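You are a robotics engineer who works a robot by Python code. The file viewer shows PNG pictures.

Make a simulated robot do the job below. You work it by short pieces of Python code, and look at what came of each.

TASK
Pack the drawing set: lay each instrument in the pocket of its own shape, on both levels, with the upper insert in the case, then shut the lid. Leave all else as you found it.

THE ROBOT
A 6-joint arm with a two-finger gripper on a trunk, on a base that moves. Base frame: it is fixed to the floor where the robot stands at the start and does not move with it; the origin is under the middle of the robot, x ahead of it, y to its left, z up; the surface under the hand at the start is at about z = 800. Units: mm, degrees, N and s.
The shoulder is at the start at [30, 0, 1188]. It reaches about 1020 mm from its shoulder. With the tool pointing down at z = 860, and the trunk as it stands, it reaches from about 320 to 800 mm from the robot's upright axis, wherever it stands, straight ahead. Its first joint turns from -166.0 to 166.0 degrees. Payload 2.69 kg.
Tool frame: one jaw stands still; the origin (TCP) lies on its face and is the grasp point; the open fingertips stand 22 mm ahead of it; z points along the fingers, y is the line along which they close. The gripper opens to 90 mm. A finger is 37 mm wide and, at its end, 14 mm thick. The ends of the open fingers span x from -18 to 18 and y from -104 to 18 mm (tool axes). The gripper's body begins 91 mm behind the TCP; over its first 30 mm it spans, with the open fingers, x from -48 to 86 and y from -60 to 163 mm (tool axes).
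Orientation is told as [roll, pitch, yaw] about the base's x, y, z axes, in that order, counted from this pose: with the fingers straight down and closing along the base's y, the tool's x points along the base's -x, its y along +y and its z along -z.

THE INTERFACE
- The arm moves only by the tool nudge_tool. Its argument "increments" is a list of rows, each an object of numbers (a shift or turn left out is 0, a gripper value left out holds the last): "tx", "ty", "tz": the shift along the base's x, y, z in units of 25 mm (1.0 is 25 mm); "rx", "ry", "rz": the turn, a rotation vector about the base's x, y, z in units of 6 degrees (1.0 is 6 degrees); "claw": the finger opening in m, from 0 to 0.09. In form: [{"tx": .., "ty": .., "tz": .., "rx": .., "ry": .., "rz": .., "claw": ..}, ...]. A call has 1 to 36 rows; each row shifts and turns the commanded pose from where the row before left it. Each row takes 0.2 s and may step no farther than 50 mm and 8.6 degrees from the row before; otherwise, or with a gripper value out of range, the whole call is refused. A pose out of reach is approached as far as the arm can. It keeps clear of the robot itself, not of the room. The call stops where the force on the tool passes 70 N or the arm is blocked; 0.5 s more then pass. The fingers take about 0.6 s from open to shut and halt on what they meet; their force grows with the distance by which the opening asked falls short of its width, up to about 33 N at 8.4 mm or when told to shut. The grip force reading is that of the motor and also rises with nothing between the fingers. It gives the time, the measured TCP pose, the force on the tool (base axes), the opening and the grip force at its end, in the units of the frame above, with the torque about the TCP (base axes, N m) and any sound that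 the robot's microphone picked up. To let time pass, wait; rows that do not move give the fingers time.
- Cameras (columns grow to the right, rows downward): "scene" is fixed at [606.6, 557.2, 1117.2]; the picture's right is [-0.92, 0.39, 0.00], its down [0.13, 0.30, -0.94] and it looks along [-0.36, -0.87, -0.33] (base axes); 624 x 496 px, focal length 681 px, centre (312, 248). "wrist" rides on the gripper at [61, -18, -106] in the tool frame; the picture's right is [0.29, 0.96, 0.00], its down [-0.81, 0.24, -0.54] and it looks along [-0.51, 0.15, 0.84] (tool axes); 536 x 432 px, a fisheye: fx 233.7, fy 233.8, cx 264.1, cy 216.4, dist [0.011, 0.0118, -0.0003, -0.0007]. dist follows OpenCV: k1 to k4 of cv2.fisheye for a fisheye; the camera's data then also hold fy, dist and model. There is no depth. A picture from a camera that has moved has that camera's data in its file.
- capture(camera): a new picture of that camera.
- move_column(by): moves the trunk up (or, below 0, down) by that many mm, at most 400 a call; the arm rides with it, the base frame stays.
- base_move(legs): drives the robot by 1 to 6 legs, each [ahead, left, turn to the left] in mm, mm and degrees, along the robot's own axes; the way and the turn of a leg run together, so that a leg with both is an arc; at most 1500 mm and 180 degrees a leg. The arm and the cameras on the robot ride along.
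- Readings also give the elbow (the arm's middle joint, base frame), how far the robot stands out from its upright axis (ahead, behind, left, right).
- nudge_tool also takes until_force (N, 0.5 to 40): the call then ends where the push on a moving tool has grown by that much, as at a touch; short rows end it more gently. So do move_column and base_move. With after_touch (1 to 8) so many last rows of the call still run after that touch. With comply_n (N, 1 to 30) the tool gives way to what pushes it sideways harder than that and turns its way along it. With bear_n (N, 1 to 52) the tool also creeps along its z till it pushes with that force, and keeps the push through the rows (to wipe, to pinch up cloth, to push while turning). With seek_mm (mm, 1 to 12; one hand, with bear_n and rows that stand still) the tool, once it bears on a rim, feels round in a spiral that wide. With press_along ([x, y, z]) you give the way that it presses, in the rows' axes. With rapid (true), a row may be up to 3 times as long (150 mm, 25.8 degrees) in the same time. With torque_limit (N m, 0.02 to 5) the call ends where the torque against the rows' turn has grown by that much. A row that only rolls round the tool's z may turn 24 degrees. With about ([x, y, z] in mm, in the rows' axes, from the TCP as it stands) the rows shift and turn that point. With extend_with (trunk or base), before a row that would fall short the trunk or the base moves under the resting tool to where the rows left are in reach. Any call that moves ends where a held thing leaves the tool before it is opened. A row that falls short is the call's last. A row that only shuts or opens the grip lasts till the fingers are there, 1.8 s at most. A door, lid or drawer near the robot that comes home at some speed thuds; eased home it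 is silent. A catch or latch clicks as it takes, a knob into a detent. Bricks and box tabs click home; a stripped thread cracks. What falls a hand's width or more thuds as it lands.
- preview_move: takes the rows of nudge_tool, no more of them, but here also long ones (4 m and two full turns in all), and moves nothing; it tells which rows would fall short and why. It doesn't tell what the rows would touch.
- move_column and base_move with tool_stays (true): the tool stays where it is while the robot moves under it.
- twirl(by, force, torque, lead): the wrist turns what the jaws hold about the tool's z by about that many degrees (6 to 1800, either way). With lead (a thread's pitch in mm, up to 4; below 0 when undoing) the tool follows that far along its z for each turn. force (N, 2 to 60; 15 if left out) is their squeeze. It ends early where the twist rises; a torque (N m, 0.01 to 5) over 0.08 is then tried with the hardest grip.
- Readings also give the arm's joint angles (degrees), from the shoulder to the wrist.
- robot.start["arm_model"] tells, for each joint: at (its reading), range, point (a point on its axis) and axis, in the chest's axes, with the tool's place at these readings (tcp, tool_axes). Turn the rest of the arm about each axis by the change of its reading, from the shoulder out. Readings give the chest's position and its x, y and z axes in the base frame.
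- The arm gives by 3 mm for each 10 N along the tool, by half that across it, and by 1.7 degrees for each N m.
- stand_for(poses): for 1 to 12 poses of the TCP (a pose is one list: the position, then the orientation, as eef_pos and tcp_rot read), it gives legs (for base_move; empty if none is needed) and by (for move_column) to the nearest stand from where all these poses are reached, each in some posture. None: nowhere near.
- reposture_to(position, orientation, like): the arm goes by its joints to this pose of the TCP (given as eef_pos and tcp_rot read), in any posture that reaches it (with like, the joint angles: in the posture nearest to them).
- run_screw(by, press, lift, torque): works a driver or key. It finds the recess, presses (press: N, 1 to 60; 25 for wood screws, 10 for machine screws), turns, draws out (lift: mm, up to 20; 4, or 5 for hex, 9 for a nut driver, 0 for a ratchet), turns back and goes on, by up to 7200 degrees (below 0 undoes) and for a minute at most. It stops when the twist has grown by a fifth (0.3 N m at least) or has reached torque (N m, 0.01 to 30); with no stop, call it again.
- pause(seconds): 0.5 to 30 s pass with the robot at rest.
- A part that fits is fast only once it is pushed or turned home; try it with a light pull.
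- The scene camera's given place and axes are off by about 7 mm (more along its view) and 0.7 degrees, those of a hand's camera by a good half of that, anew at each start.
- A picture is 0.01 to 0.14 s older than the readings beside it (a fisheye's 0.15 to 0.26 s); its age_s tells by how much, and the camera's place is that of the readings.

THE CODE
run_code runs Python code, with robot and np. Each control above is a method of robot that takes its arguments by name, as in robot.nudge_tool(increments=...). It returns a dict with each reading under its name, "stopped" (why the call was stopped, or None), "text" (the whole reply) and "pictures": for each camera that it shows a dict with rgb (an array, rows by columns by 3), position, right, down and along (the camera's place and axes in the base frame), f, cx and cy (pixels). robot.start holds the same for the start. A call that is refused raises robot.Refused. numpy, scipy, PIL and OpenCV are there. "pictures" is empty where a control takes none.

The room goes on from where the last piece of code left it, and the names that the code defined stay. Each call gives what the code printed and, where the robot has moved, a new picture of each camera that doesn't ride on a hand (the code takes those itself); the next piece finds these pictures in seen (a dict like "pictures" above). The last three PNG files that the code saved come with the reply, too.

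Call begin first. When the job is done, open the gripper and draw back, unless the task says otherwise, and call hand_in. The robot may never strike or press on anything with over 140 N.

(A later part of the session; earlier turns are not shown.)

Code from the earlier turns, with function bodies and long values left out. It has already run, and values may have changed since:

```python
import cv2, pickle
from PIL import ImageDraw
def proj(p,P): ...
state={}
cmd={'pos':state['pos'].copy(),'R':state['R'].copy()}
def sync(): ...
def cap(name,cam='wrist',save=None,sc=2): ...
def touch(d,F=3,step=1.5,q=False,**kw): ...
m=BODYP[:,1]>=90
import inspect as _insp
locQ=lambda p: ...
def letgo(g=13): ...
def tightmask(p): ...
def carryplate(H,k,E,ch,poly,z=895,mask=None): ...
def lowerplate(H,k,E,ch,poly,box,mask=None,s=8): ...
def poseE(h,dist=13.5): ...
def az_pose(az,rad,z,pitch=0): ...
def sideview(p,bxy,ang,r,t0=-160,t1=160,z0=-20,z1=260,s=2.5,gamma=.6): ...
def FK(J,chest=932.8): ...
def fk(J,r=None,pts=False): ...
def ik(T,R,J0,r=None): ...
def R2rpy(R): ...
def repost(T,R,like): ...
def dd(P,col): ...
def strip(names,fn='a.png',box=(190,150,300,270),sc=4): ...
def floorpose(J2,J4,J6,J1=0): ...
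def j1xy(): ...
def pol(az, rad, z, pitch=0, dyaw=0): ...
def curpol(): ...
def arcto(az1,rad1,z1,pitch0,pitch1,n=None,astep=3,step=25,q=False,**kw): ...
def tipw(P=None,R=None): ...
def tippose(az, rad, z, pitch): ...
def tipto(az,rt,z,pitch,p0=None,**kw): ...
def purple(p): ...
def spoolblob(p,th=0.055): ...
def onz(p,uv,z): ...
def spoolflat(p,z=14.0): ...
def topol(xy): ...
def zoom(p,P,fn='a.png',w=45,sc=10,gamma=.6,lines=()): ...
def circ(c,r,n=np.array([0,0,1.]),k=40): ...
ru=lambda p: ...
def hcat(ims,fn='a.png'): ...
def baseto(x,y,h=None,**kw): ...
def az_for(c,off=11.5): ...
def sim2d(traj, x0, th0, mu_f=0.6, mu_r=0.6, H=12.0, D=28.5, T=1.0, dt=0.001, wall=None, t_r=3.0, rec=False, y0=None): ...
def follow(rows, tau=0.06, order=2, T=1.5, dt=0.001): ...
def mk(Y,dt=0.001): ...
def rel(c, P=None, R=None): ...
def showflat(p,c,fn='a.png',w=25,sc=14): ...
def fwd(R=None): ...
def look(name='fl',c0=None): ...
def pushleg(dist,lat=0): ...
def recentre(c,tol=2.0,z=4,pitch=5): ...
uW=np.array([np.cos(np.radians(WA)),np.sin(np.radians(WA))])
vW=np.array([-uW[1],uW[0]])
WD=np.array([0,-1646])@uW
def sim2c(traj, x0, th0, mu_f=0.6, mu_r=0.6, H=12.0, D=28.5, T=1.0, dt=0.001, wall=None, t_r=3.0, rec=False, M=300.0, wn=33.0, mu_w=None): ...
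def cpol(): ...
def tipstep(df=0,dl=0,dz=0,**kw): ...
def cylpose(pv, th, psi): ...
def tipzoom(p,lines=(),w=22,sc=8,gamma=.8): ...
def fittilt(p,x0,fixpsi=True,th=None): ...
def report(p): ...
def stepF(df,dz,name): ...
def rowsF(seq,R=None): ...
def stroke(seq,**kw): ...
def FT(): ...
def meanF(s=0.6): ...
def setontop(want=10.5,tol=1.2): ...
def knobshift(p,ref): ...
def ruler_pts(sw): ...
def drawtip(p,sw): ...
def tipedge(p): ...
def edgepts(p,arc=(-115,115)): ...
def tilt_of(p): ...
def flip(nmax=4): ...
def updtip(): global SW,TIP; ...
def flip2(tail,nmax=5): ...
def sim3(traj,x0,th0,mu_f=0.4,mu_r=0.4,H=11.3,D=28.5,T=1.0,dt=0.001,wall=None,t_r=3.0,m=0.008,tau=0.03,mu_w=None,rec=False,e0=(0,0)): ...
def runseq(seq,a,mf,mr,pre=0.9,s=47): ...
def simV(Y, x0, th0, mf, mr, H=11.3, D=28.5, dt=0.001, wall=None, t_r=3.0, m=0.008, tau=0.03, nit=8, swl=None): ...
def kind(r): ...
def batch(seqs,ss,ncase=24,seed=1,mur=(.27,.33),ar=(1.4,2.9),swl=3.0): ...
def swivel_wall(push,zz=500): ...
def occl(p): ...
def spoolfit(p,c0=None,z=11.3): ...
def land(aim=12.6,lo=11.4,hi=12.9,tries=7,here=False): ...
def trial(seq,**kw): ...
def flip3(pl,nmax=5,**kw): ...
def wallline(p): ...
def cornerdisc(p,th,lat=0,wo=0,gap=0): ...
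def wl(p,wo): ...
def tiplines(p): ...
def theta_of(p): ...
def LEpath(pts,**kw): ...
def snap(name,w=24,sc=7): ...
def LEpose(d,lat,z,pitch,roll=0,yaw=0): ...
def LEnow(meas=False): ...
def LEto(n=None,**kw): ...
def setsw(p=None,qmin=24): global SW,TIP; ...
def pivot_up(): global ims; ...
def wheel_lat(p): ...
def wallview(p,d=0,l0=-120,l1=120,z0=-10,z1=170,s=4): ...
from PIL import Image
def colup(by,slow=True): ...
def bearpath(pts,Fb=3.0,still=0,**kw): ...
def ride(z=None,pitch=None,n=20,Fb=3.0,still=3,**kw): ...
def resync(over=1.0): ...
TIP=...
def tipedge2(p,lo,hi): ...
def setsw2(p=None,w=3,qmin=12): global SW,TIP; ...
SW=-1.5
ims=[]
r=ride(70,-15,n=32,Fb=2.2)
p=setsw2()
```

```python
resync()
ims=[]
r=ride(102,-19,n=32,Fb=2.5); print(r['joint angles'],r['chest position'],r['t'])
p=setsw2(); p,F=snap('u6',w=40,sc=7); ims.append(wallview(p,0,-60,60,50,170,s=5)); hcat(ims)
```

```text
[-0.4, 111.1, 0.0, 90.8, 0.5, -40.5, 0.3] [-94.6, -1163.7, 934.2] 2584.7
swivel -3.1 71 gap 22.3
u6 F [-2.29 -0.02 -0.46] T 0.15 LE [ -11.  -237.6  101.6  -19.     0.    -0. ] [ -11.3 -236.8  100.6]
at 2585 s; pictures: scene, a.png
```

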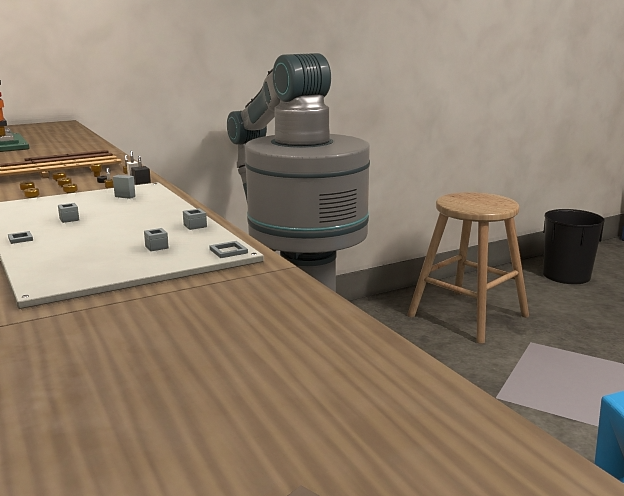

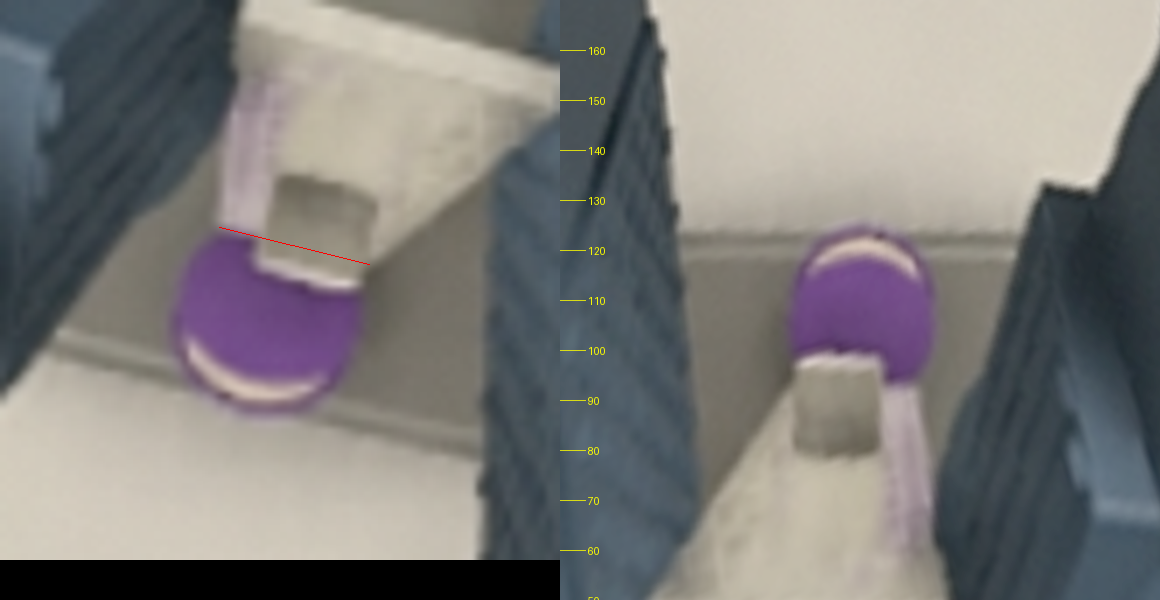

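```python
resync()
ims=[]
r=ride(114,None,n=12,Fb=3.0); snap('v0',w=28,sc=6)
r=ride(118,None,n=6,Fb=3.2); snap('v1',w=28,sc=6)
r=ride(120.5,None,n=5,Fb=3.5); p,F=snap('v2',w=28,sc=6)
hcat(ims); wallview(p,0,-60,60,70,190,s=5).save('b.png')
```

```text
v0 F [-3.12 -0.11 -0.81] T 0.30 LE [  -9.9 -237.   114.   -19.     0.    -0. ] [ -11.6 -236.6  112.9]
v1 F [-3.38  0.56 -0.68] T 0.24 LE [  -9.9 -237.   118.   -19.     0.    -0. ] [ -10.5 -236.9  118.2]
v2 F [-3.62 -0.23 -0.04] T 0.23 LE [  -9.9 -237.   120.5  -19.     0.    -0. ] [ -12.  -236.2  119.8]
at 2594 s; pictures: scene, a.png, b.png
```

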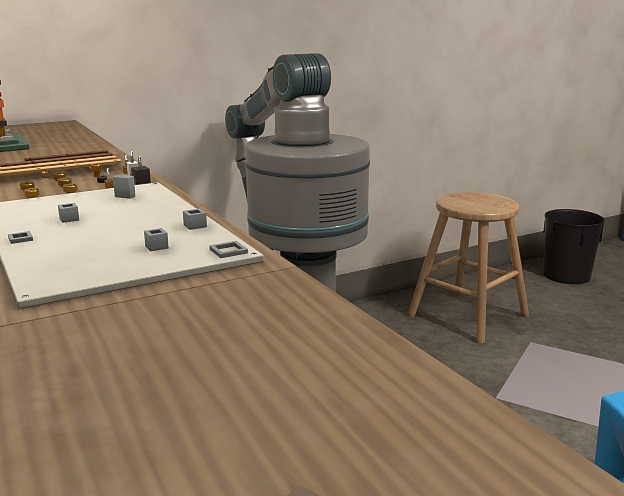

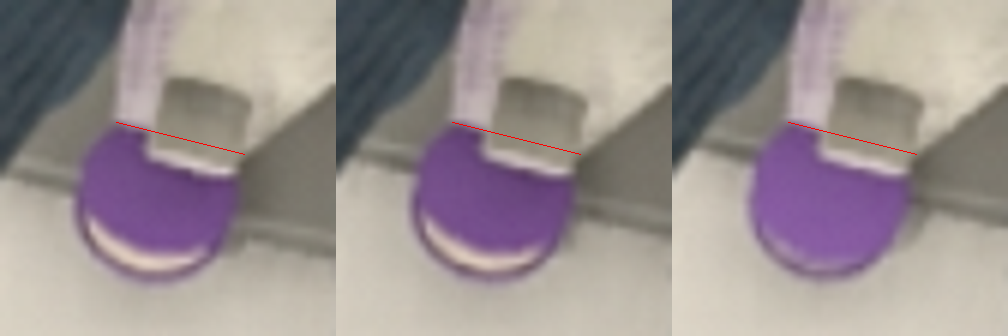

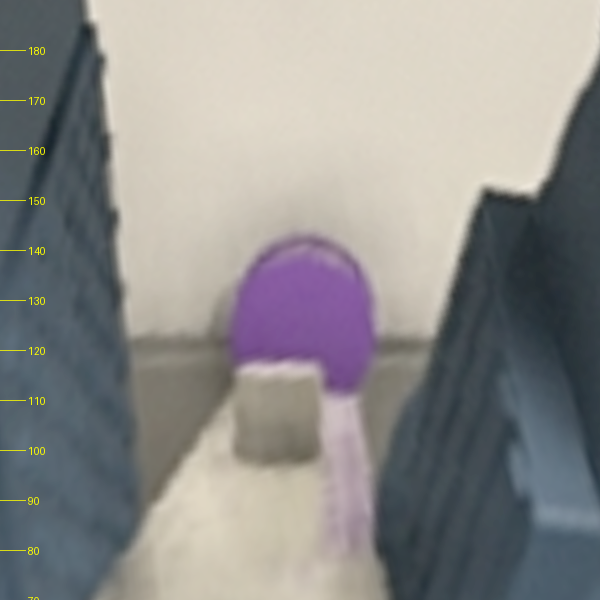

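```python
ims=[]
for k,z in enumerate([123,125,126.5,128,129.5,131]):
    r=ride(z,None,n=3,Fb=3.5,still=5); p,F=snap('w%d'%k,w=28,sc=5)
    if LEnow(True)[0]>-7.5 or F[0]>-1.5: break
hcat(ims); wallview(p,0,-60,60,70,190,s=5).save('b.png')
```

```text
w0 F [-3.09  0.32  0.34] T 0.17 LE [  -9.9 -237.   123.   -19.     0.    -0. ] [ -10.3 -237.2  123.1]
w1 F [-4.19 -0.21  0.58] T 0.18 LE [  -9.9 -237.   125.   -19.     0.    -0. ] [ -10.3 -238.4  125.2]
w2 F [-4.34  0.14  0.82] T 0.12 LE [  -9.9 -237.   126.5  -19.     0.    -0. ] [  -9.4 -237.3  126.3]
w3 F [-3.34 -0.14  0.2 ] T 0.19 LE [  -9.9 -237.   128.   -19.     0.    -0. ] [  -8.3 -238.5  127.5]
w4 F [-3.61 -0.06  0.39] T 0.15 LE [  -9.9 -237.   129.5  -19.     0.    -0. ] [  -9.3 -238.1  128.5]
w5 F [-3.15 -0.6   0.71] T 0.12 LE [  -9.9 -237.   131.   -19.     0.    -0. ] [  -9.7 -238.3  130. ]
at 2607 s; pictures: scene, a.png, b.png
```

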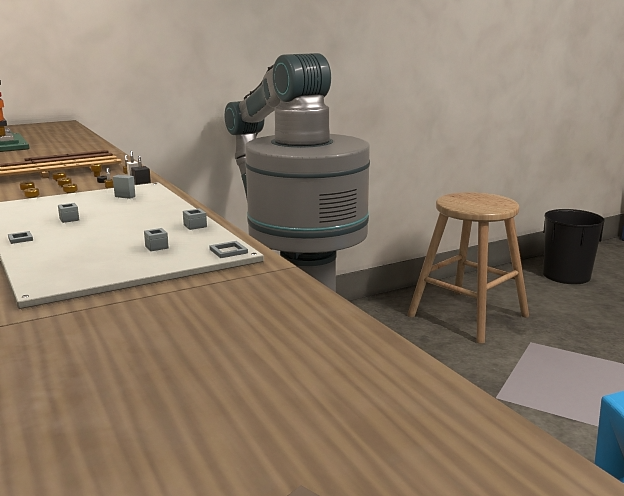

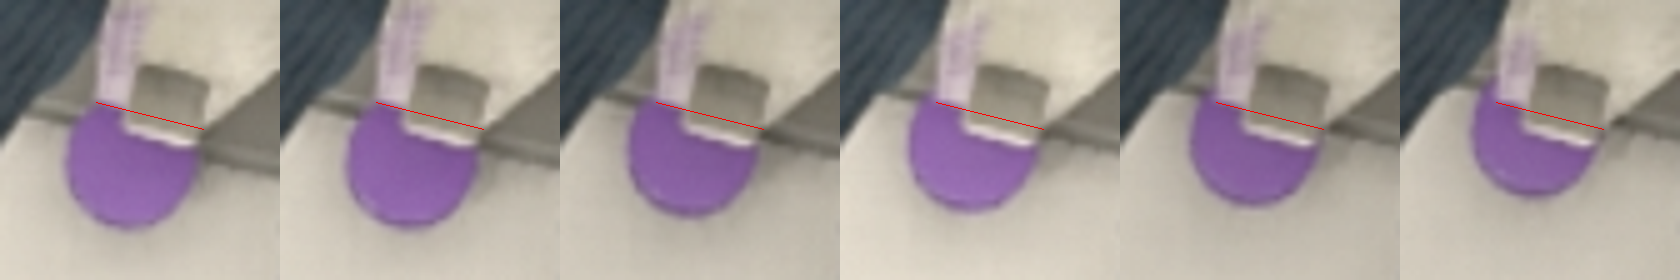

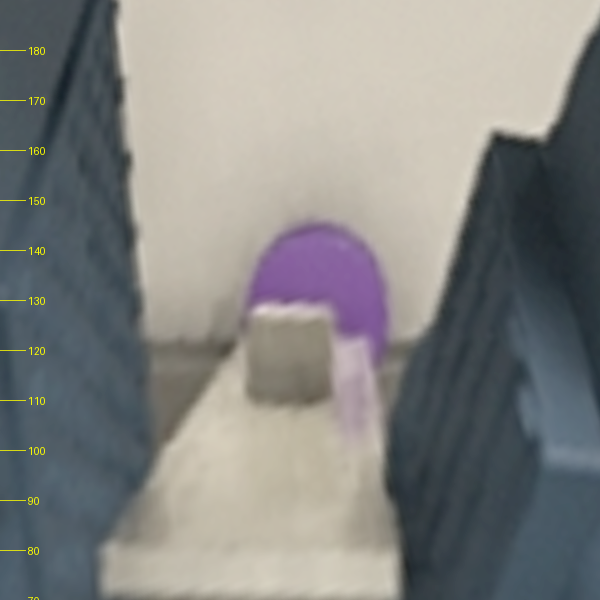

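```python
def ride2(dl,dz,n=6,Fb=3.0,still=3,dp=0,dr=0,**kw):
    a=LEnow(); b=a+[0,dl,dz,dp,dr,0]
    return bearpath([a+(b-a)*k/n for k in range(1,n+1)],Fb,still=still,**kw)
def wv(p,lat0,d=0,hw=35,z0=100,z1=165,s=6):
    ls=lat0+hw-(np.arange(int(2*hw*s))+.5)/s; zs=z1-(np.arange(int((z1-z0)*s))+.5)/s; Z,L=np.meshgrid(zs,ls,indexing='ij')
    W=np.concatenate([(WD+d)*uW+L[...,None]*vW,Z[...,None]],-1); uv=proj(p,W).astype(np.float32)
    im=cv2.remap(p['rgb'],uv[...,0],uv[...,1],cv2.INTER_CUBIC); I=Image.fromarray((255*(im/255.)**.8).astype(np.uint8)); dr=ImageDraw.Draw(I,'RGBA')
    for z in range(z0,z1,10): dr.line([(0,(z1-z)*s),(15,(z1-z)*s)],fill=(255,255,0,200)); dr.text((18,(z1-z)*s-5),str(z),fill=(255,255,0,255))
    dr.line([(hw*s,0),(hw*s,20)],fill=(255,0,0,255))
    return I
ims=[]; W_=[]
p,F=snap('x0',w=28,sc=6); W_.append(wv(p,-238))
r=ride2(-6,0,n=6); p,F=snap('x1',w=28,sc=6); W_.append(wv(p,-238))
hcat(ims); hcat(W_,'b.png')
```

```text
x0 F [-3.71 -0.76  0.52] T 0.14 LE [  -9.9 -237.   131.   -19.     0.    -0. ] [  -9.7 -238.3  130. ]
x1 F [-2.72  0.14  0.46] T 0.14 LE [  -9.9 -243.   131.   -19.     0.    -0. ] [  -9.  -241.7  131.5]
at 2610 s; pictures: scene, a.png, b.png
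```

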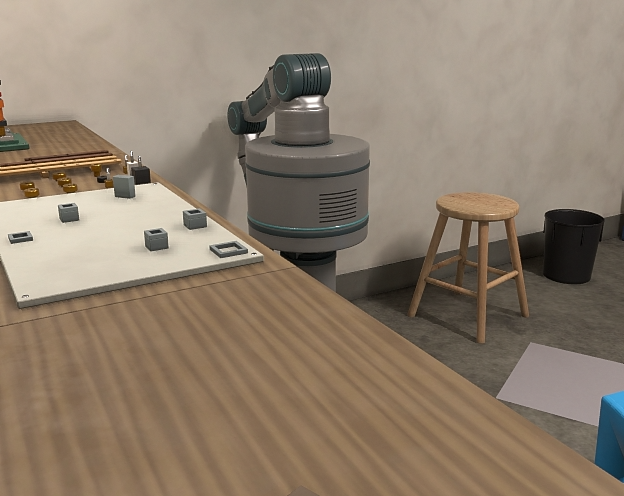

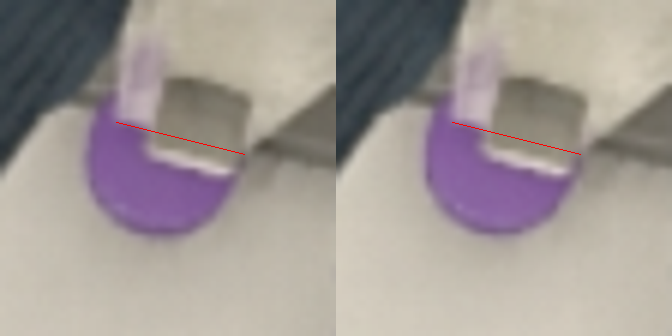

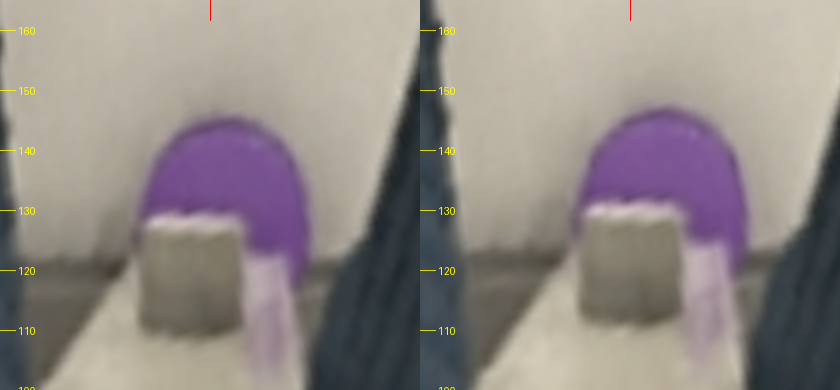

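```python
ims=[]; W_=[]
for k in range(3):
    r=ride2(-12,1.3,n=10); p,F=snap('y%d'%k,w=28,sc=6); W_.append(wv(p,LEnow(True)[1]))
    if LEnow(True)[0]>-6 or F[0]>-1.5: break
hcat(ims); hcat(W_,'b.png')
```

```text
y0 F [-2.49  0.87  0.53] T 0.15 LE [  -9.9 -255.   132.3  -19.     0.    -0. ] [  -7.4 -254.6  132.1]
y1 F [-2.86  0.41  0.74] T 0.11 LE [  -9.9 -267.   133.6  -19.     0.    -0. ] [  -6.6 -266.1  133.8]
y2 F [-2.56 -0.23  0.3 ] T 0.08 LE [  -9.9 -279.   134.9  -19.     0.    -0. ] [  -6.5 -278.5  134. ]
at 2620 s; pictures: scene, a.png, b.png
```

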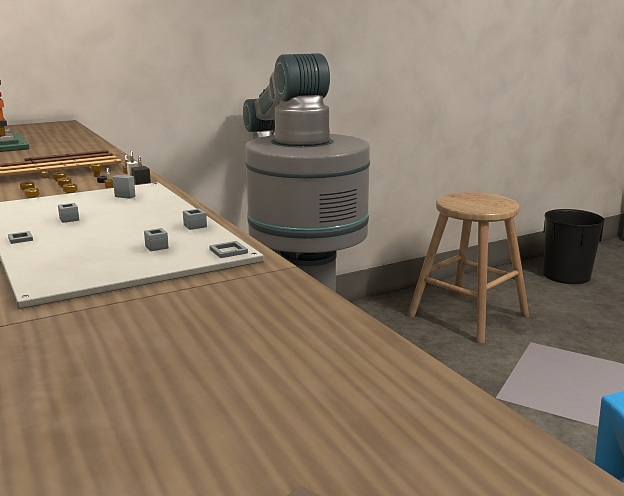

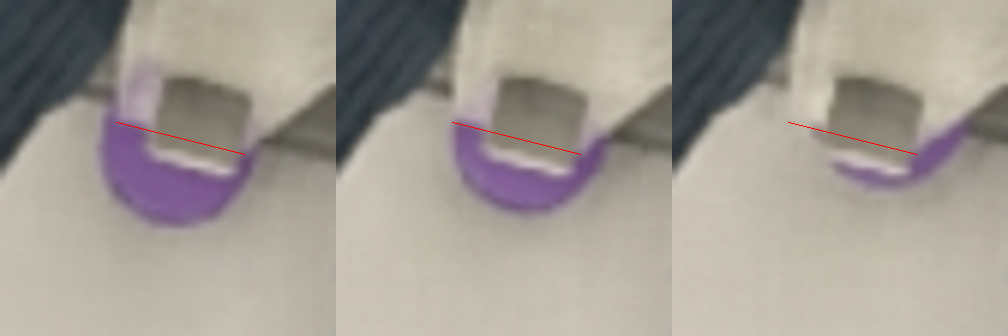

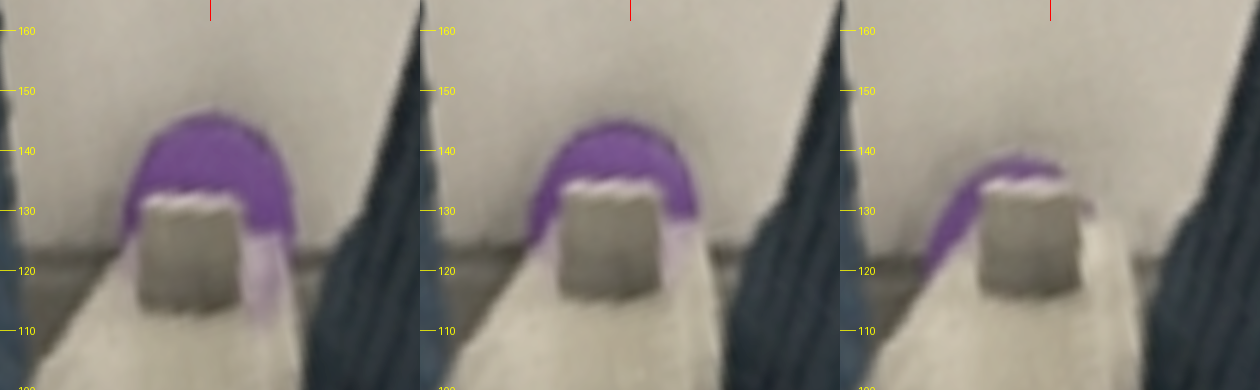

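```python
def ride3(dd,dz,n=6,Fb=3.0,still=3,dp=0,dl=0,**kw):
    a=LEnow(); b=a+[dd,dl,dz,dp,0,0]
    return bearpath([a+(b-a)*k/n for k in range(1,n+1)],Fb,still=still,**kw)
resync()
ims=[]; W_=[]
for k,(dd,dz,n) in enumerate([(0,-3,12),(-0.5,-3,20),(-1.2,-3,20),(-1,-4,20)]):
    r=ride3(dd,dz,n=n,Fb=2.5); p,F=snap('z%d'%k,w=28,sc=6); W_.append(wv(p,LEnow(True)[1],z0=85,z1=150))
    if F[0]>-1.0: break
hcat(ims); hcat(W_,'b.png')
```

```text
z0 F [-3.16 -0.18  1.17] T 0.06 LE [  -5.2 -278.3  131.6  -19.     0.    -0. ] [  -5.8 -280.2  132. ]
z1 F [-3.23  0.62  2.08] T -0.04 LE [  -5.7 -278.3  128.6  -19.     0.    -0. ] [  -8.5 -280.   129.2]
z2 F [-2.56  0.1   1.04] T 0.04 LE [  -6.9 -278.3  125.6  -19.     0.    -0. ] [  -9.6 -279.4  123.8]
z3 F [-2.11  0.6   0.42] T 0.12 LE [  -7.9 -278.3  121.6  -19.     0.    -0. ] [ -11.3 -279.4  120.7]
at 2640 s; pictures: scene, a.png, b.png
```

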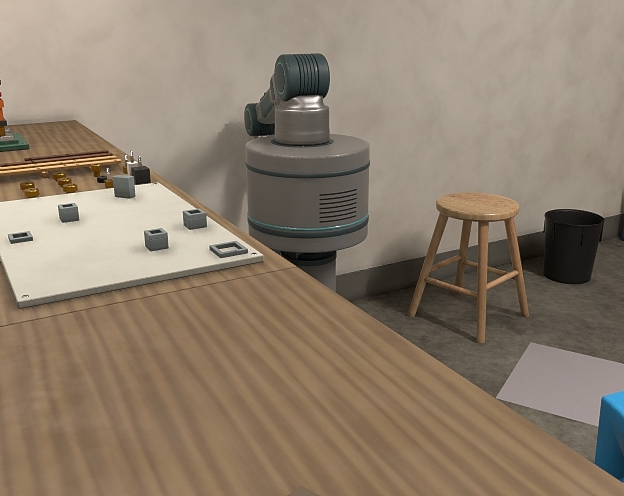

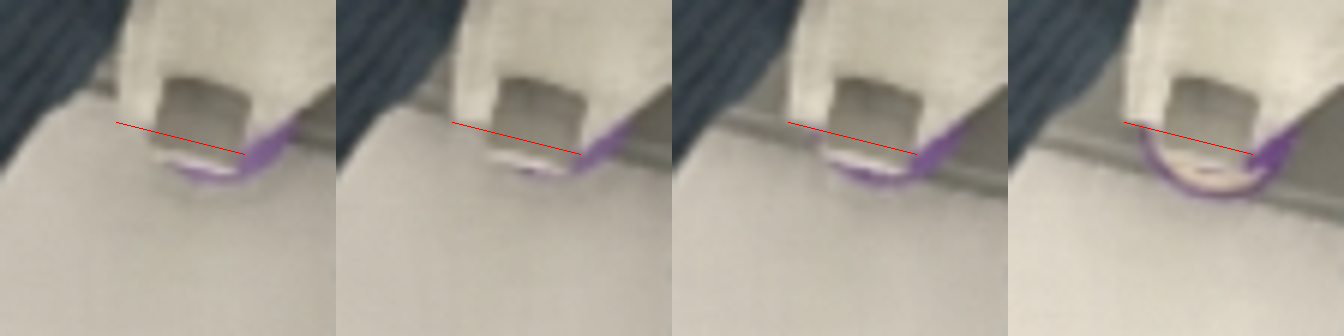

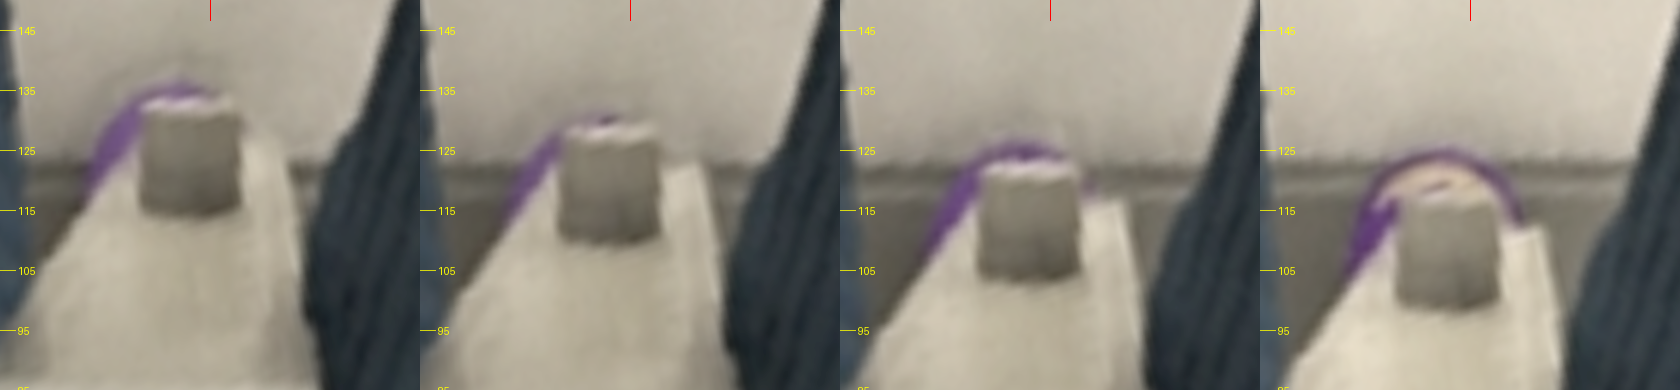

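```python
resync()
ims=[]
for k,(z,pt,n) in enumerate([(100,-18,20),(65,-8,30),(32,3,32)]):
    r=ride(z,pt,n=n,Fb=2.3); p,F=snap('z%d'%k,w=28,sc=6); print(r['joint angles'])
    if F[0]>-1.0: break
hcat(ims); wv(p,LEnow(True)[1],z0=-10,z1=60).save('b.png')
```

```text
z0 F [-1.84  0.12 -0.16] T 0.04 LE [  -9.8 -280.   100.   -18.     0.    -0. ] [ -11.8 -280.2   98.7]
[8.7, 110.8, 0.0, 90.3, -3.9, -39.1, -4.9]
z1 F [-2.59 -0.23 -0.6 ] T 0.19 LE [  -9.8 -280.    65.    -8.     0.    -0. ] [ -11.9 -279.5   62.3]
[7.1, 110.3, 0.0, 82.6, -1.7, -20.6, -5.2]
z2 F [-1.25  0.13  0.24] T 0.14 LE [  -9.8 -280.    32.     3.     0.    -0. ] [  -0.3 -278.1   35.1]
[6.0, 111.7, 0.0, 70.7, 9.5, -0.8, -15.1]
at 2659 s; pictures: scene, a.png, b.png
```

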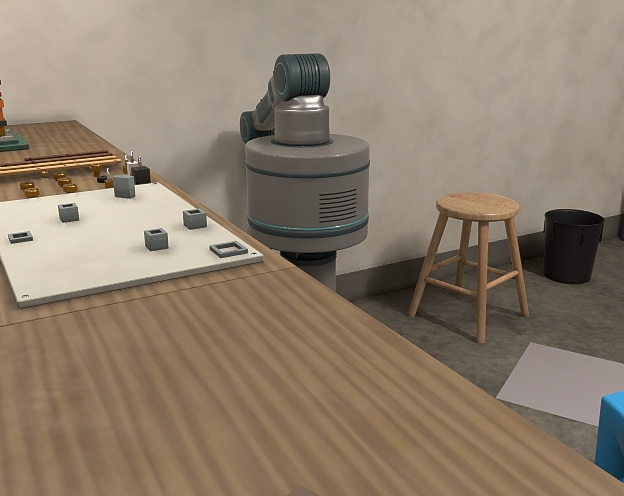

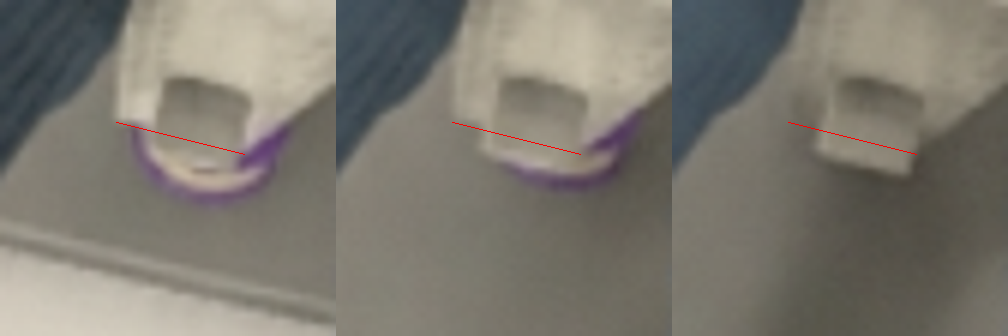

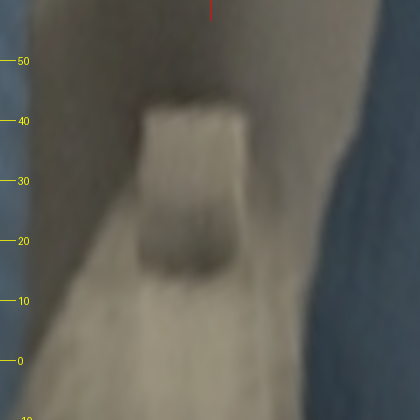

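```python
print(r['text'])
sync(); LEto(d=-45,z=60,pitch=-3)
p=cap('fl'); Image.fromarray((255*(p['rgb']/255.)**.7).astype(np.uint8)).resize((1072,864),Image.BICUBIC).save('a.png')
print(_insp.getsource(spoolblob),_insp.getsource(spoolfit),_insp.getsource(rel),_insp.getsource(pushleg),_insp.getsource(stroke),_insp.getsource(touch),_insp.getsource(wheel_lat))
```

```text
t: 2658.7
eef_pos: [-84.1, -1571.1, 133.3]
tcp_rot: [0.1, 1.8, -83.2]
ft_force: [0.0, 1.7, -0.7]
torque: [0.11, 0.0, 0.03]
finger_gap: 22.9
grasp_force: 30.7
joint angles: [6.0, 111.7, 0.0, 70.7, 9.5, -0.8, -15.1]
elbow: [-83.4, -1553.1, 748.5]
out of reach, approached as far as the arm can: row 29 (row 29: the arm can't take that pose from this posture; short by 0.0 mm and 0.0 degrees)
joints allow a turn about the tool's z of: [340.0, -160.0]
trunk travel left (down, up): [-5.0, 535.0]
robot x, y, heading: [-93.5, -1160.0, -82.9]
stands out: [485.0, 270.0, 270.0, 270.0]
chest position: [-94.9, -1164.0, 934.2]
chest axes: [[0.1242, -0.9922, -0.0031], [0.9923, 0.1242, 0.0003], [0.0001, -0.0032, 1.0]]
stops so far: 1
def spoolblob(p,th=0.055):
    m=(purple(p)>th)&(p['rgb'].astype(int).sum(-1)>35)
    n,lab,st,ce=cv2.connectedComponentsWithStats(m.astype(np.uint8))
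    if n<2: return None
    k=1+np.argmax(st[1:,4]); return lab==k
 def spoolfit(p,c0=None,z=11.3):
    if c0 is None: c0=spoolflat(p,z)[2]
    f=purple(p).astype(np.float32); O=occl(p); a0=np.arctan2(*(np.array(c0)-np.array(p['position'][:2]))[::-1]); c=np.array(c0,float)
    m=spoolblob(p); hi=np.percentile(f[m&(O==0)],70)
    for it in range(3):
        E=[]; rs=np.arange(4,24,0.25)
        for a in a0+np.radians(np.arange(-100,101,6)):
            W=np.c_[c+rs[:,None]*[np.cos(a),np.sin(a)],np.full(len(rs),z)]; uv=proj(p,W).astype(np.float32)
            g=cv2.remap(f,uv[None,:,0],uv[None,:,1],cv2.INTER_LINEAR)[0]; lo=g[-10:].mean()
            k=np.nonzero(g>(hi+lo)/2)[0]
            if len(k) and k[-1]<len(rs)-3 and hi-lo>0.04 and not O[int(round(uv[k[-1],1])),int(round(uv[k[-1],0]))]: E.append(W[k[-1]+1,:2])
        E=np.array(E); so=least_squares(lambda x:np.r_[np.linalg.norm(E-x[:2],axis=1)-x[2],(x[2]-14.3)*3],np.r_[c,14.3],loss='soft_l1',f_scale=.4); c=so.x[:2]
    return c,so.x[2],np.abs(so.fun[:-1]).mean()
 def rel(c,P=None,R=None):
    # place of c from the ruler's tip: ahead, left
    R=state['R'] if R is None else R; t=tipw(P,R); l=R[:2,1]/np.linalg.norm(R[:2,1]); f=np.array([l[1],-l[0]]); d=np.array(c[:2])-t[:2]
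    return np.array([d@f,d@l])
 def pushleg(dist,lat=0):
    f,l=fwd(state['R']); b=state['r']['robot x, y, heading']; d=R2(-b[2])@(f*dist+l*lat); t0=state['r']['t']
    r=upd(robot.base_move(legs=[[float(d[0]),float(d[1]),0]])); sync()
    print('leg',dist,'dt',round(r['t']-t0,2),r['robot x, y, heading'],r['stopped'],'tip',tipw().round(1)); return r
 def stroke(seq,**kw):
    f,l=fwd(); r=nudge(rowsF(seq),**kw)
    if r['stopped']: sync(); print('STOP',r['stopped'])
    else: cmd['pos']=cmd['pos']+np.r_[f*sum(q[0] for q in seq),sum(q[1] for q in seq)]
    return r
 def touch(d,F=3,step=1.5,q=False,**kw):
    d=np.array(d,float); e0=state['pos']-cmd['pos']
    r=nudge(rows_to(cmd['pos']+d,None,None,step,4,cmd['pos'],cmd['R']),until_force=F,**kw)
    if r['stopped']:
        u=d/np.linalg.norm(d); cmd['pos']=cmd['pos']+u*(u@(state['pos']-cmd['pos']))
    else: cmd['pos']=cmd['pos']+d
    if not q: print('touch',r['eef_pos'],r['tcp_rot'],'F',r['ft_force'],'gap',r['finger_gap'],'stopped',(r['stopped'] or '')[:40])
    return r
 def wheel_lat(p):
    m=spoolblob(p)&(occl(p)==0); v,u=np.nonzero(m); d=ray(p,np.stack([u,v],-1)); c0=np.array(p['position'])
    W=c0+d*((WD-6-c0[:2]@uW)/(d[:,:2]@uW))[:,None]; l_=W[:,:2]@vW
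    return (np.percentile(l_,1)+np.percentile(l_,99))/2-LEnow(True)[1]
at 2661 s; pictures: scene, a.png
```

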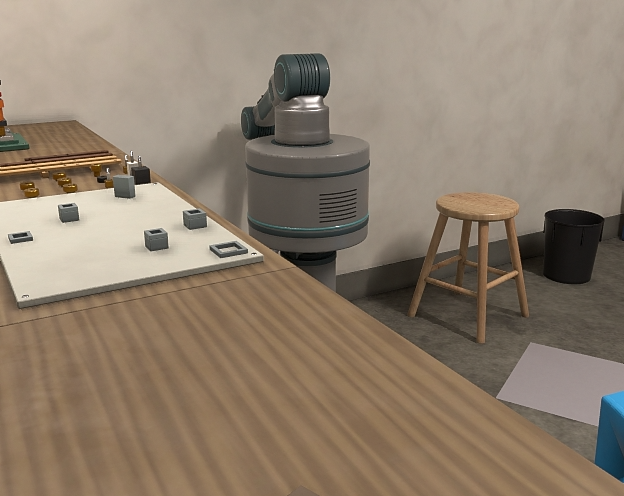

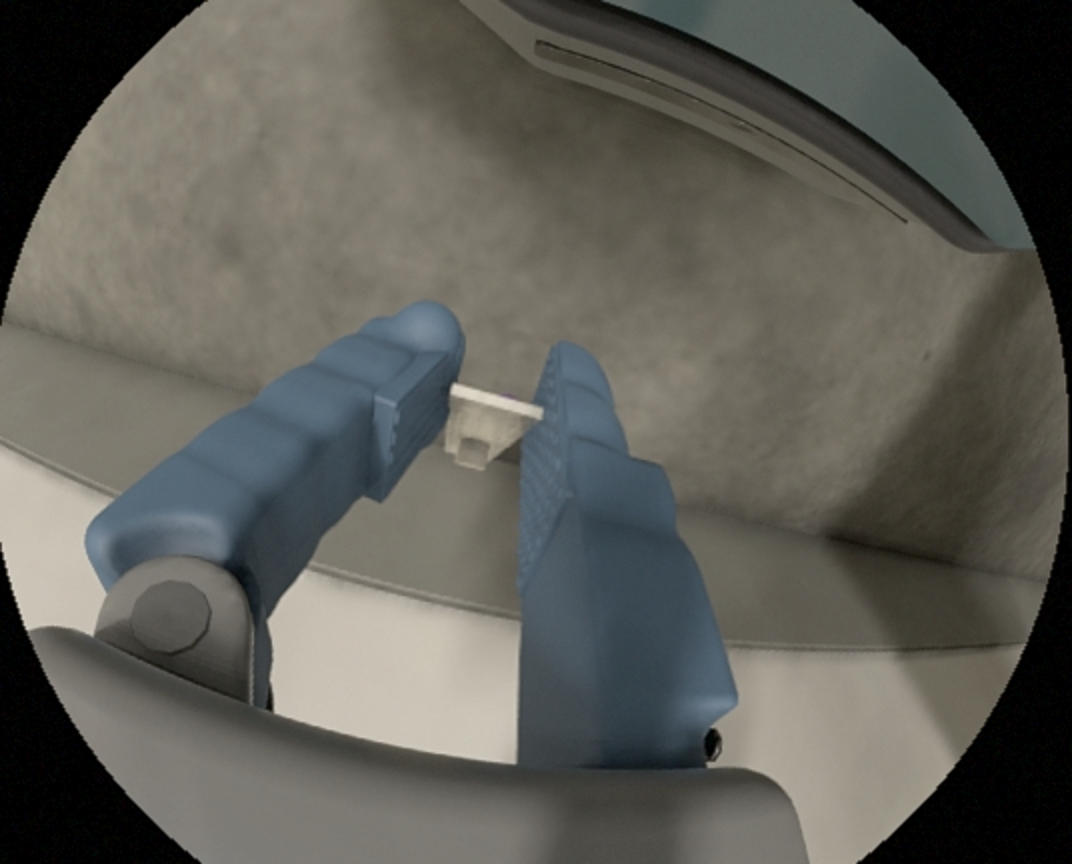

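```python
LEto(d=-70,z=100,pitch=-3,n=4)
p=cap('fl'); m=spoolblob(p); v_,u_=np.nonzero(m); print(m.sum(),u_.mean(),v_.mean())
Image.fromarray((255*(p['rgb']/255.)**.7).astype(np.uint8)).resize((1072,864),Image.BICUBIC).save('a.png'); print(state['r']['joint angles'])
```

```text
Traceback (most recent call last):
  File "code395", line 2, in <module>
    p=cap('fl'); m=spoolblob(p); v_,u_=np.nonzero(m); print(m.sum(),u_.mean(),v_.mean())
                                       ~~~~~~~~~~^^^
ValueError: Calling nonzero on 0d arrays is not allowed. Use np.atleast_1d(scalar).nonzero() instead.
at 2663 s; pictures: scene
```

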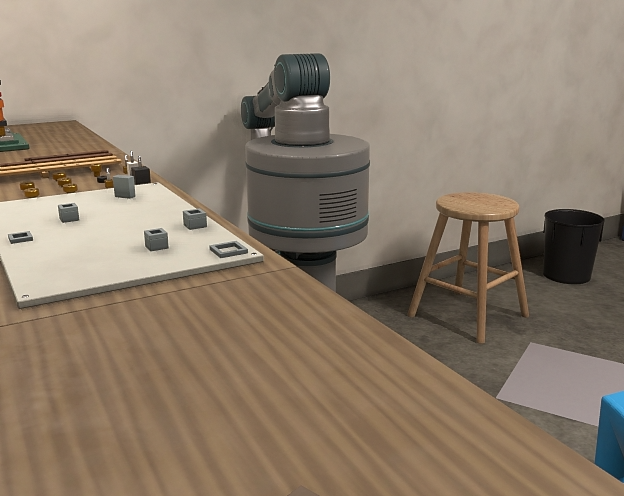

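```python
LEto(d=-25,z=125,pitch=-10,n=4)
p=cap('fl'); m=spoolblob(p)
if m is not None: v_,u_=np.nonzero(m); print(m.sum(),u_.mean(),v_.mean())
Image.fromarray((255*(p['rgb']/255.)**.7).astype(np.uint8)).resize((1072,864),Image.BICUBIC).save('a.png'); print(state['r']['joint angles'])
```

```text
355 259.6507042253521 167.81971830985916
[7.9, 103.3, 0.0, 96.7, -2.5, -30.0, -5.2]
at 2664 s; pictures: scene, a.png
```

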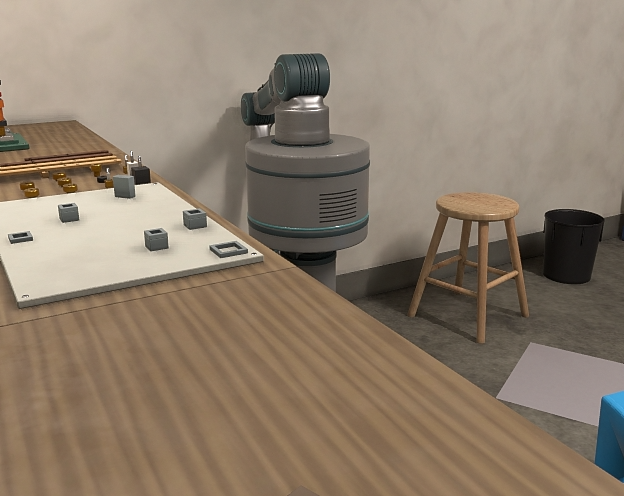

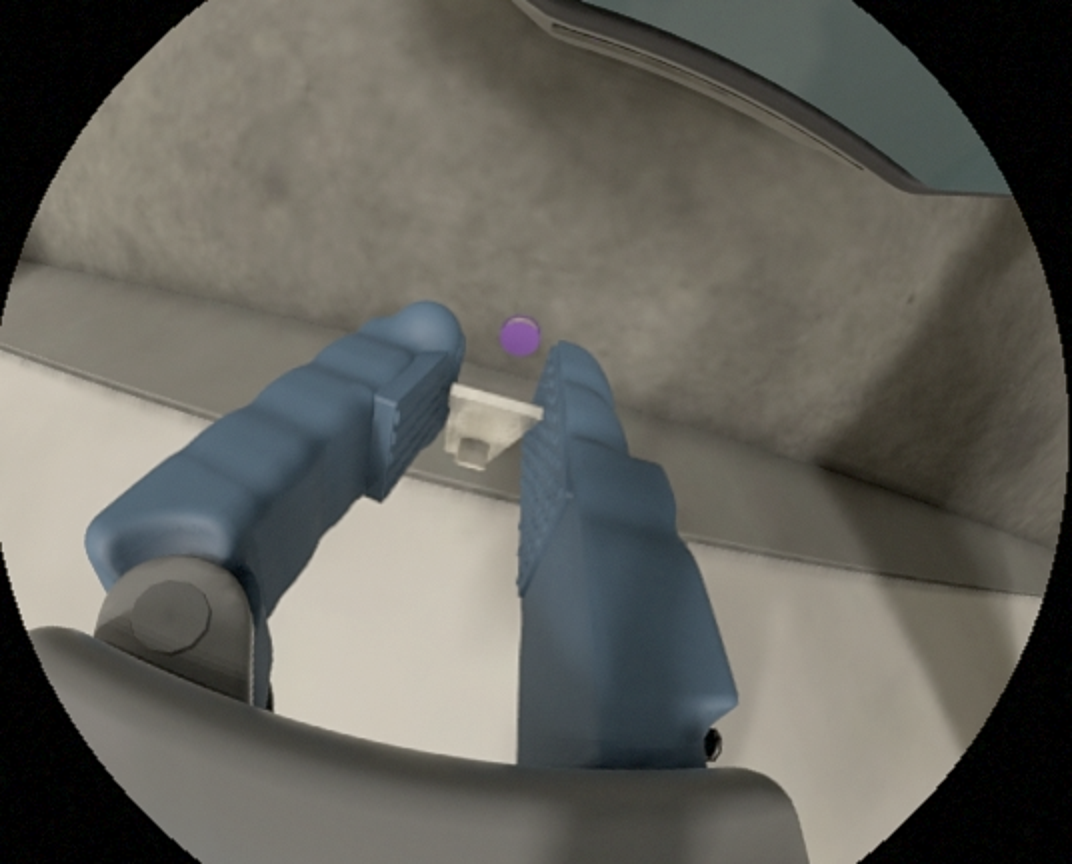

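```python
c,r_,e=spoolfit(p); print(c,r_,e,'d',c@uW-WD,'lat',c@vW)
b=state['r']['robot x, y, heading']; print('base lat',np.array(b[:2])@vW,'d',np.array(b[:2])@uW-WD)
```

```text
[  -75.42659068 -1615.6360422 ] 14.308762080486447 0.09017431136456674 d -38.95666762734595 lat -263.40892398742346
base lat -228.19951076707503 d -493.5896495944919
at 2664 s; pictures: none, as the robot has not moved
```

```python
b=state['r']['robot x, y, heading']; q=np.array(b[:2])-45*uW-26*vW
baseto(q[0],q[1]); print(LEnow())
LEto(d=-75,lat=-263.4,z=60,pitch=0,roll=0,yaw=0,n=8); print(state['r']['joint angles'])
LEto(z=16,pitch=4,n=10); print(state['r']['joint angles'])
p=setsw2(); c,r_,e=spoolfit(p); print(c@uW-WD,c@vW,r_,e,rel(c),'wall',wallline(p))
tipzoom(p,tiplines(p)[:1],w=50,sc=7,gamma=.7).save('a.png')
```

```text
base [-124.1, -1123.9, -83.0] tcp [-121.5, -1488.0, 202.4] [-0.3, -9.8, -83.2] None
[ -69.24794691 -306.09733286  123.34892237   -9.80013173   -0.29562233    0.0489367 ]
[-0.3, 108.3, 0.0, 82.6, -0.2, -11.2, 1.1]
[-0.3, 114.2, 0.0, 69.9, 1.1, -0.5, -0.5]
swivel -3.5 39 gap 22.9
-40.09646538291145 -261.14356046585806 14.410703313808286 0.1135221094213481 [37.18551867  0.64953217] wall -1.3999999999999941
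at 2669 s; pictures: scene, a.png
```

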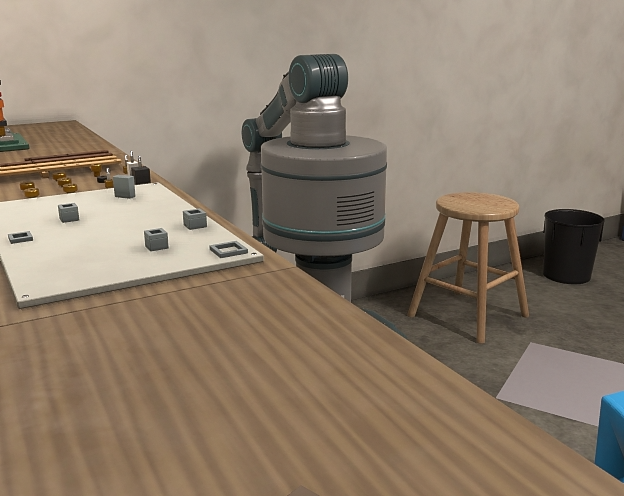

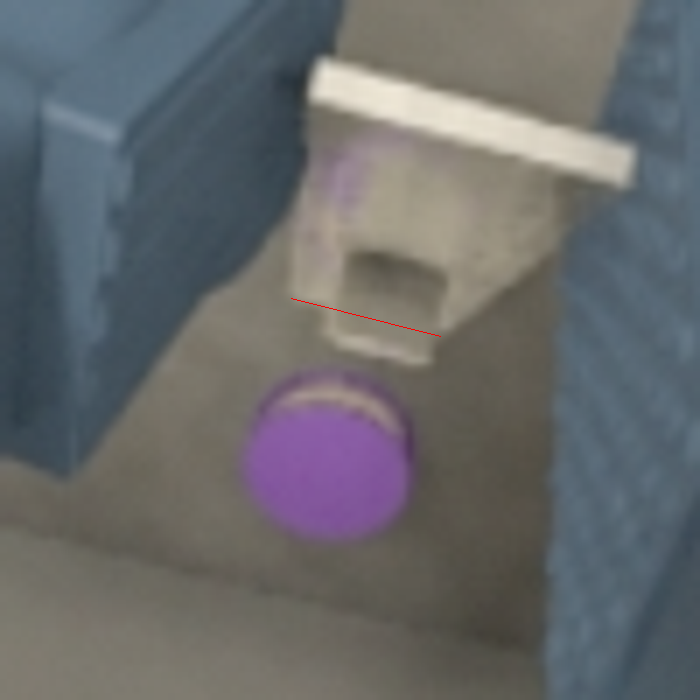

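```python
LEto(lat=LEnow()[1]+0.6,z=8,pitch=4.5,n=4)
F0=meanF(0.6); print('free',F0.round(2),LEnow(True).round(1))
for z in (4,3,2,1,0,-1):
    LEto(z=z,n=1); F=meanF(0.6); print(z,F.round(2),LEnow(True).round(1),state['r']['joint angles'])
    if F[2]>2.0: break
LEto(z=7.5,n=3)
```

```text
free [-0.22  0.15 -0.26] [ -77.3 -263.2    7.6    4.5    0.     0.1]
4 [0.   0.11 0.47] [ -75.4 -262.7    5.9    4.4    0.     0.1] [-0.2, 116.0, 0.0, 66.6, 2.0, 1.7, -1.4]
3 [-0.18 -0.01 -0.03] [ -76.8 -262.3    5.3    4.4    0.1   -0. ] [-0.3, 116.2, 0.0, 66.4, 1.7, 1.7, -1.1]
2 [-0.02  0.19  0.04] [ -74.9 -261.3    1.6    4.4    0.1   -0. ] [-0.4, 116.4, 0.0, 66.0, 1.5, 1.9, -0.8]
1 [0.17 0.1  0.34] [ -74.3 -262.2    1.2    4.4    0.     0.3] [-0.5, 116.5, 0.0, 65.8, 1.5, 2.0, -0.7]
0 [ 0.1  -0.21 -0.05] [ -74.3 -262.6    1.2    4.3   -0.1    0.1] [-0.5, 116.5, 0.0, 65.8, 1.3, 1.9, -0.5]
-1 [-0.43 -0.02  2.32] [ -75.7 -260.3    1.4    4.2    0.     0.3] [-0.6, 116.6, 0.0, 66.0, 1.3, 1.4, -0.4]
at 2678 s; pictures: scene
```

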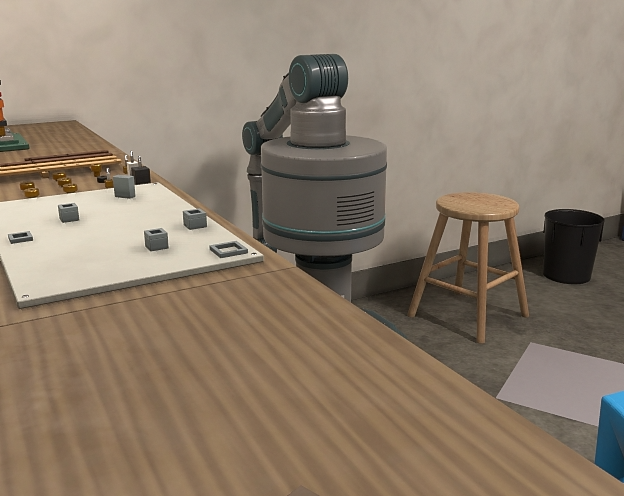

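```python
LEto(z=5.5,n=2)
LEto(d=-34,n=16); print(state['r']['joint angles'],LEnow(True).round(1))
ims=[]
p,F=snap('g0',w=30,sc=6); c,r_,e=spoolfit(p); print(c@uW-WD,c@vW,rel(c),'wall',wallline(p))
f,l=fwd(); r=touch(np.r_[f*12,0],F=1.5,step=1,q=True); p,F=snap('g1',w=30,sc=6); print(r['stopped'],state['r']['joint angles'])
hcat(ims)
```

```text
[-0.3, 116.6, 0.0, 59.3, 0.1, 8.4, 0.5] [ -32.7 -261.9    5.     4.4    0.     0.1]
g0 F [-0.52 -0.05  0.  ] T -0.01 LE [ -34.  -262.8    5.5    4.5    0.    -0. ] [ -32.8 -261.9    5. ]
-21.810207892699736 -262.86525969664075 [13.36412235 -0.98937726] wall -0.7999999999999936
g1 F [-0.73 -0.4   0.18] T 0.08 LE [ -27.5 -262.8    5.5    4.5    0.    -0. ] [ -27.8 -262.3    6.6]
stopped in row 11: the force on the tool changed by as much as was asked; the commanded pose now lies on the row's line, as far along as the tool got [-0.3, 116.8, 0.0, 57.7, 0.1, 9.9, 0.5]
at 2686 s; pictures: scene, a.png
```

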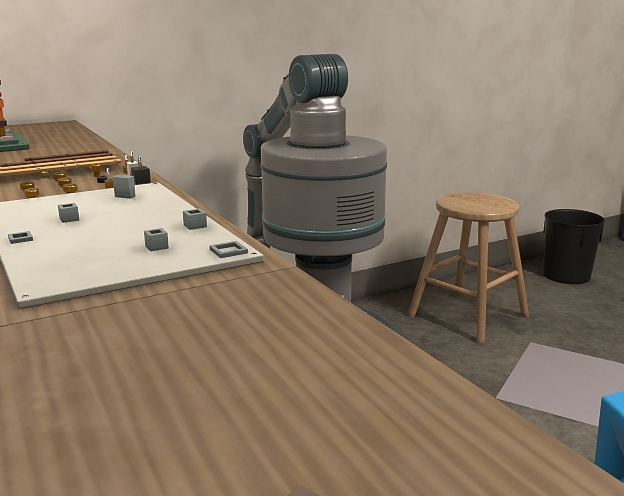

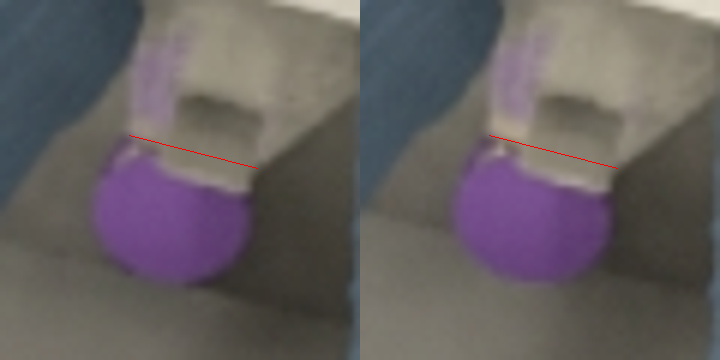

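```python
ims=[]
stroke([(max(0,(2.0+F[0]))*1.6,0)]); snap('h0',w=30,sc=5)
stroke([(0,1.5),(0,3.6),(0,3.6),(0.7,3.2),(1.0,3.0)]); snap('h1',w=30,sc=5)
stroke([(1.6,2.4),(1.9,2.0)]); snap('h2',w=30,sc=5)
stroke([(2,0.9),(2,0.7),(2.2,0.5)]); snap('h3',w=30,sc=5)
hcat(ims)
```

```text
h0 F [-2.66 -0.22  0.36] T 0.21 LE [ -25.4 -262.8    5.5    4.5    0.    -0. ] [ -27.5 -262.     4.7]
h1 F [-3.77  0.33  2.02] T 0.15 LE [ -23.7 -262.8   20.4    4.5    0.    -0. ] [ -23.1 -262.1   20.6]
h2 F [-0.02  0.07  0.26] T 0.04 LE [ -20.2 -262.8   24.8    4.5    0.    -0. ] [ -19.4 -262.6   24. ]
h3 F [-0.59 -0.29  0.2 ] T -0.04 LE [ -14.  -262.8   26.9    4.5    0.    -0. ] [ -13.3 -261.2   27.2]
at 2692 s; pictures: scene, a.png
```

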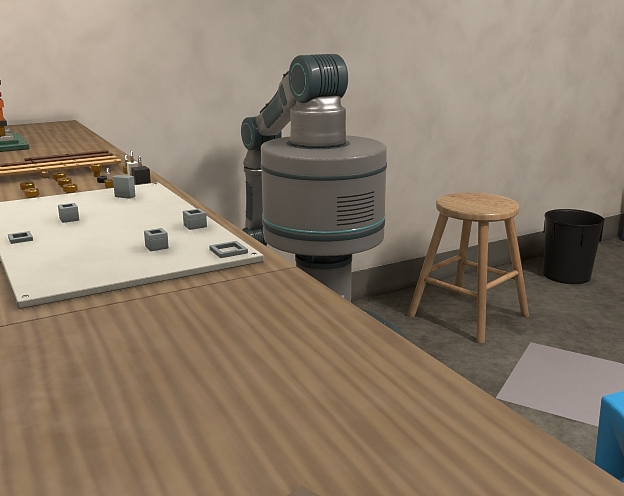

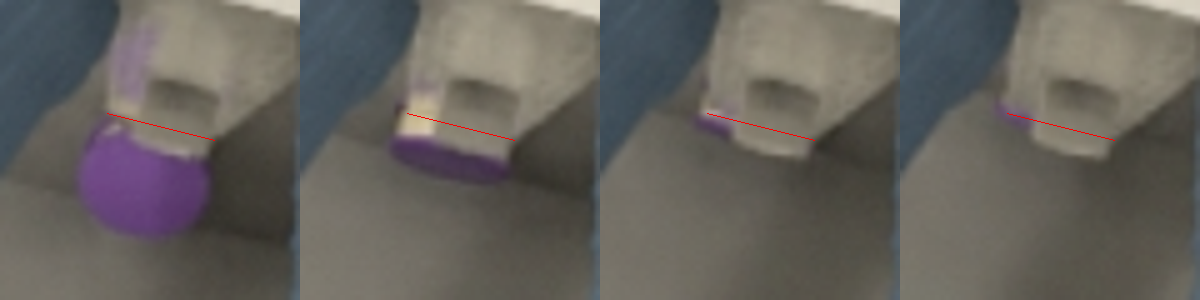

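```python
ims=[]
stroke([(2.5,.6),(2.5,.8)]); snap('h4',w=30,sc=5)
stroke([(0,3),(0,4)]); snap('h5',w=30,sc=5)
LEto(d=-45,z=38,n=6); LEto(z=12,n=5); p=setsw2(); snap('h6',w=40,sc=8)
hcat(ims)
```

```text
h4 F [-0.19  0.12  0.24] T -0.01 LE [  -9.  -262.8   28.3    4.5    0.    -0. ] [  -9.3 -260.4   29.3]
h5 F [ 0.04  0.01 -0.23] T -0.03 LE [  -9.  -262.8   35.3    4.5    0.    -0. ] [  -7.2 -263.1   35.7]
swivel -3.7 27 gap 23.0
h6 F [-0.23 -0.1   0.08] T 0.01 LE [ -45.3 -262.8   11.7    4.5    0.    -0. ] [ -44.5 -263.    12.1]
at 2698 s; pictures: scene, a.png
```

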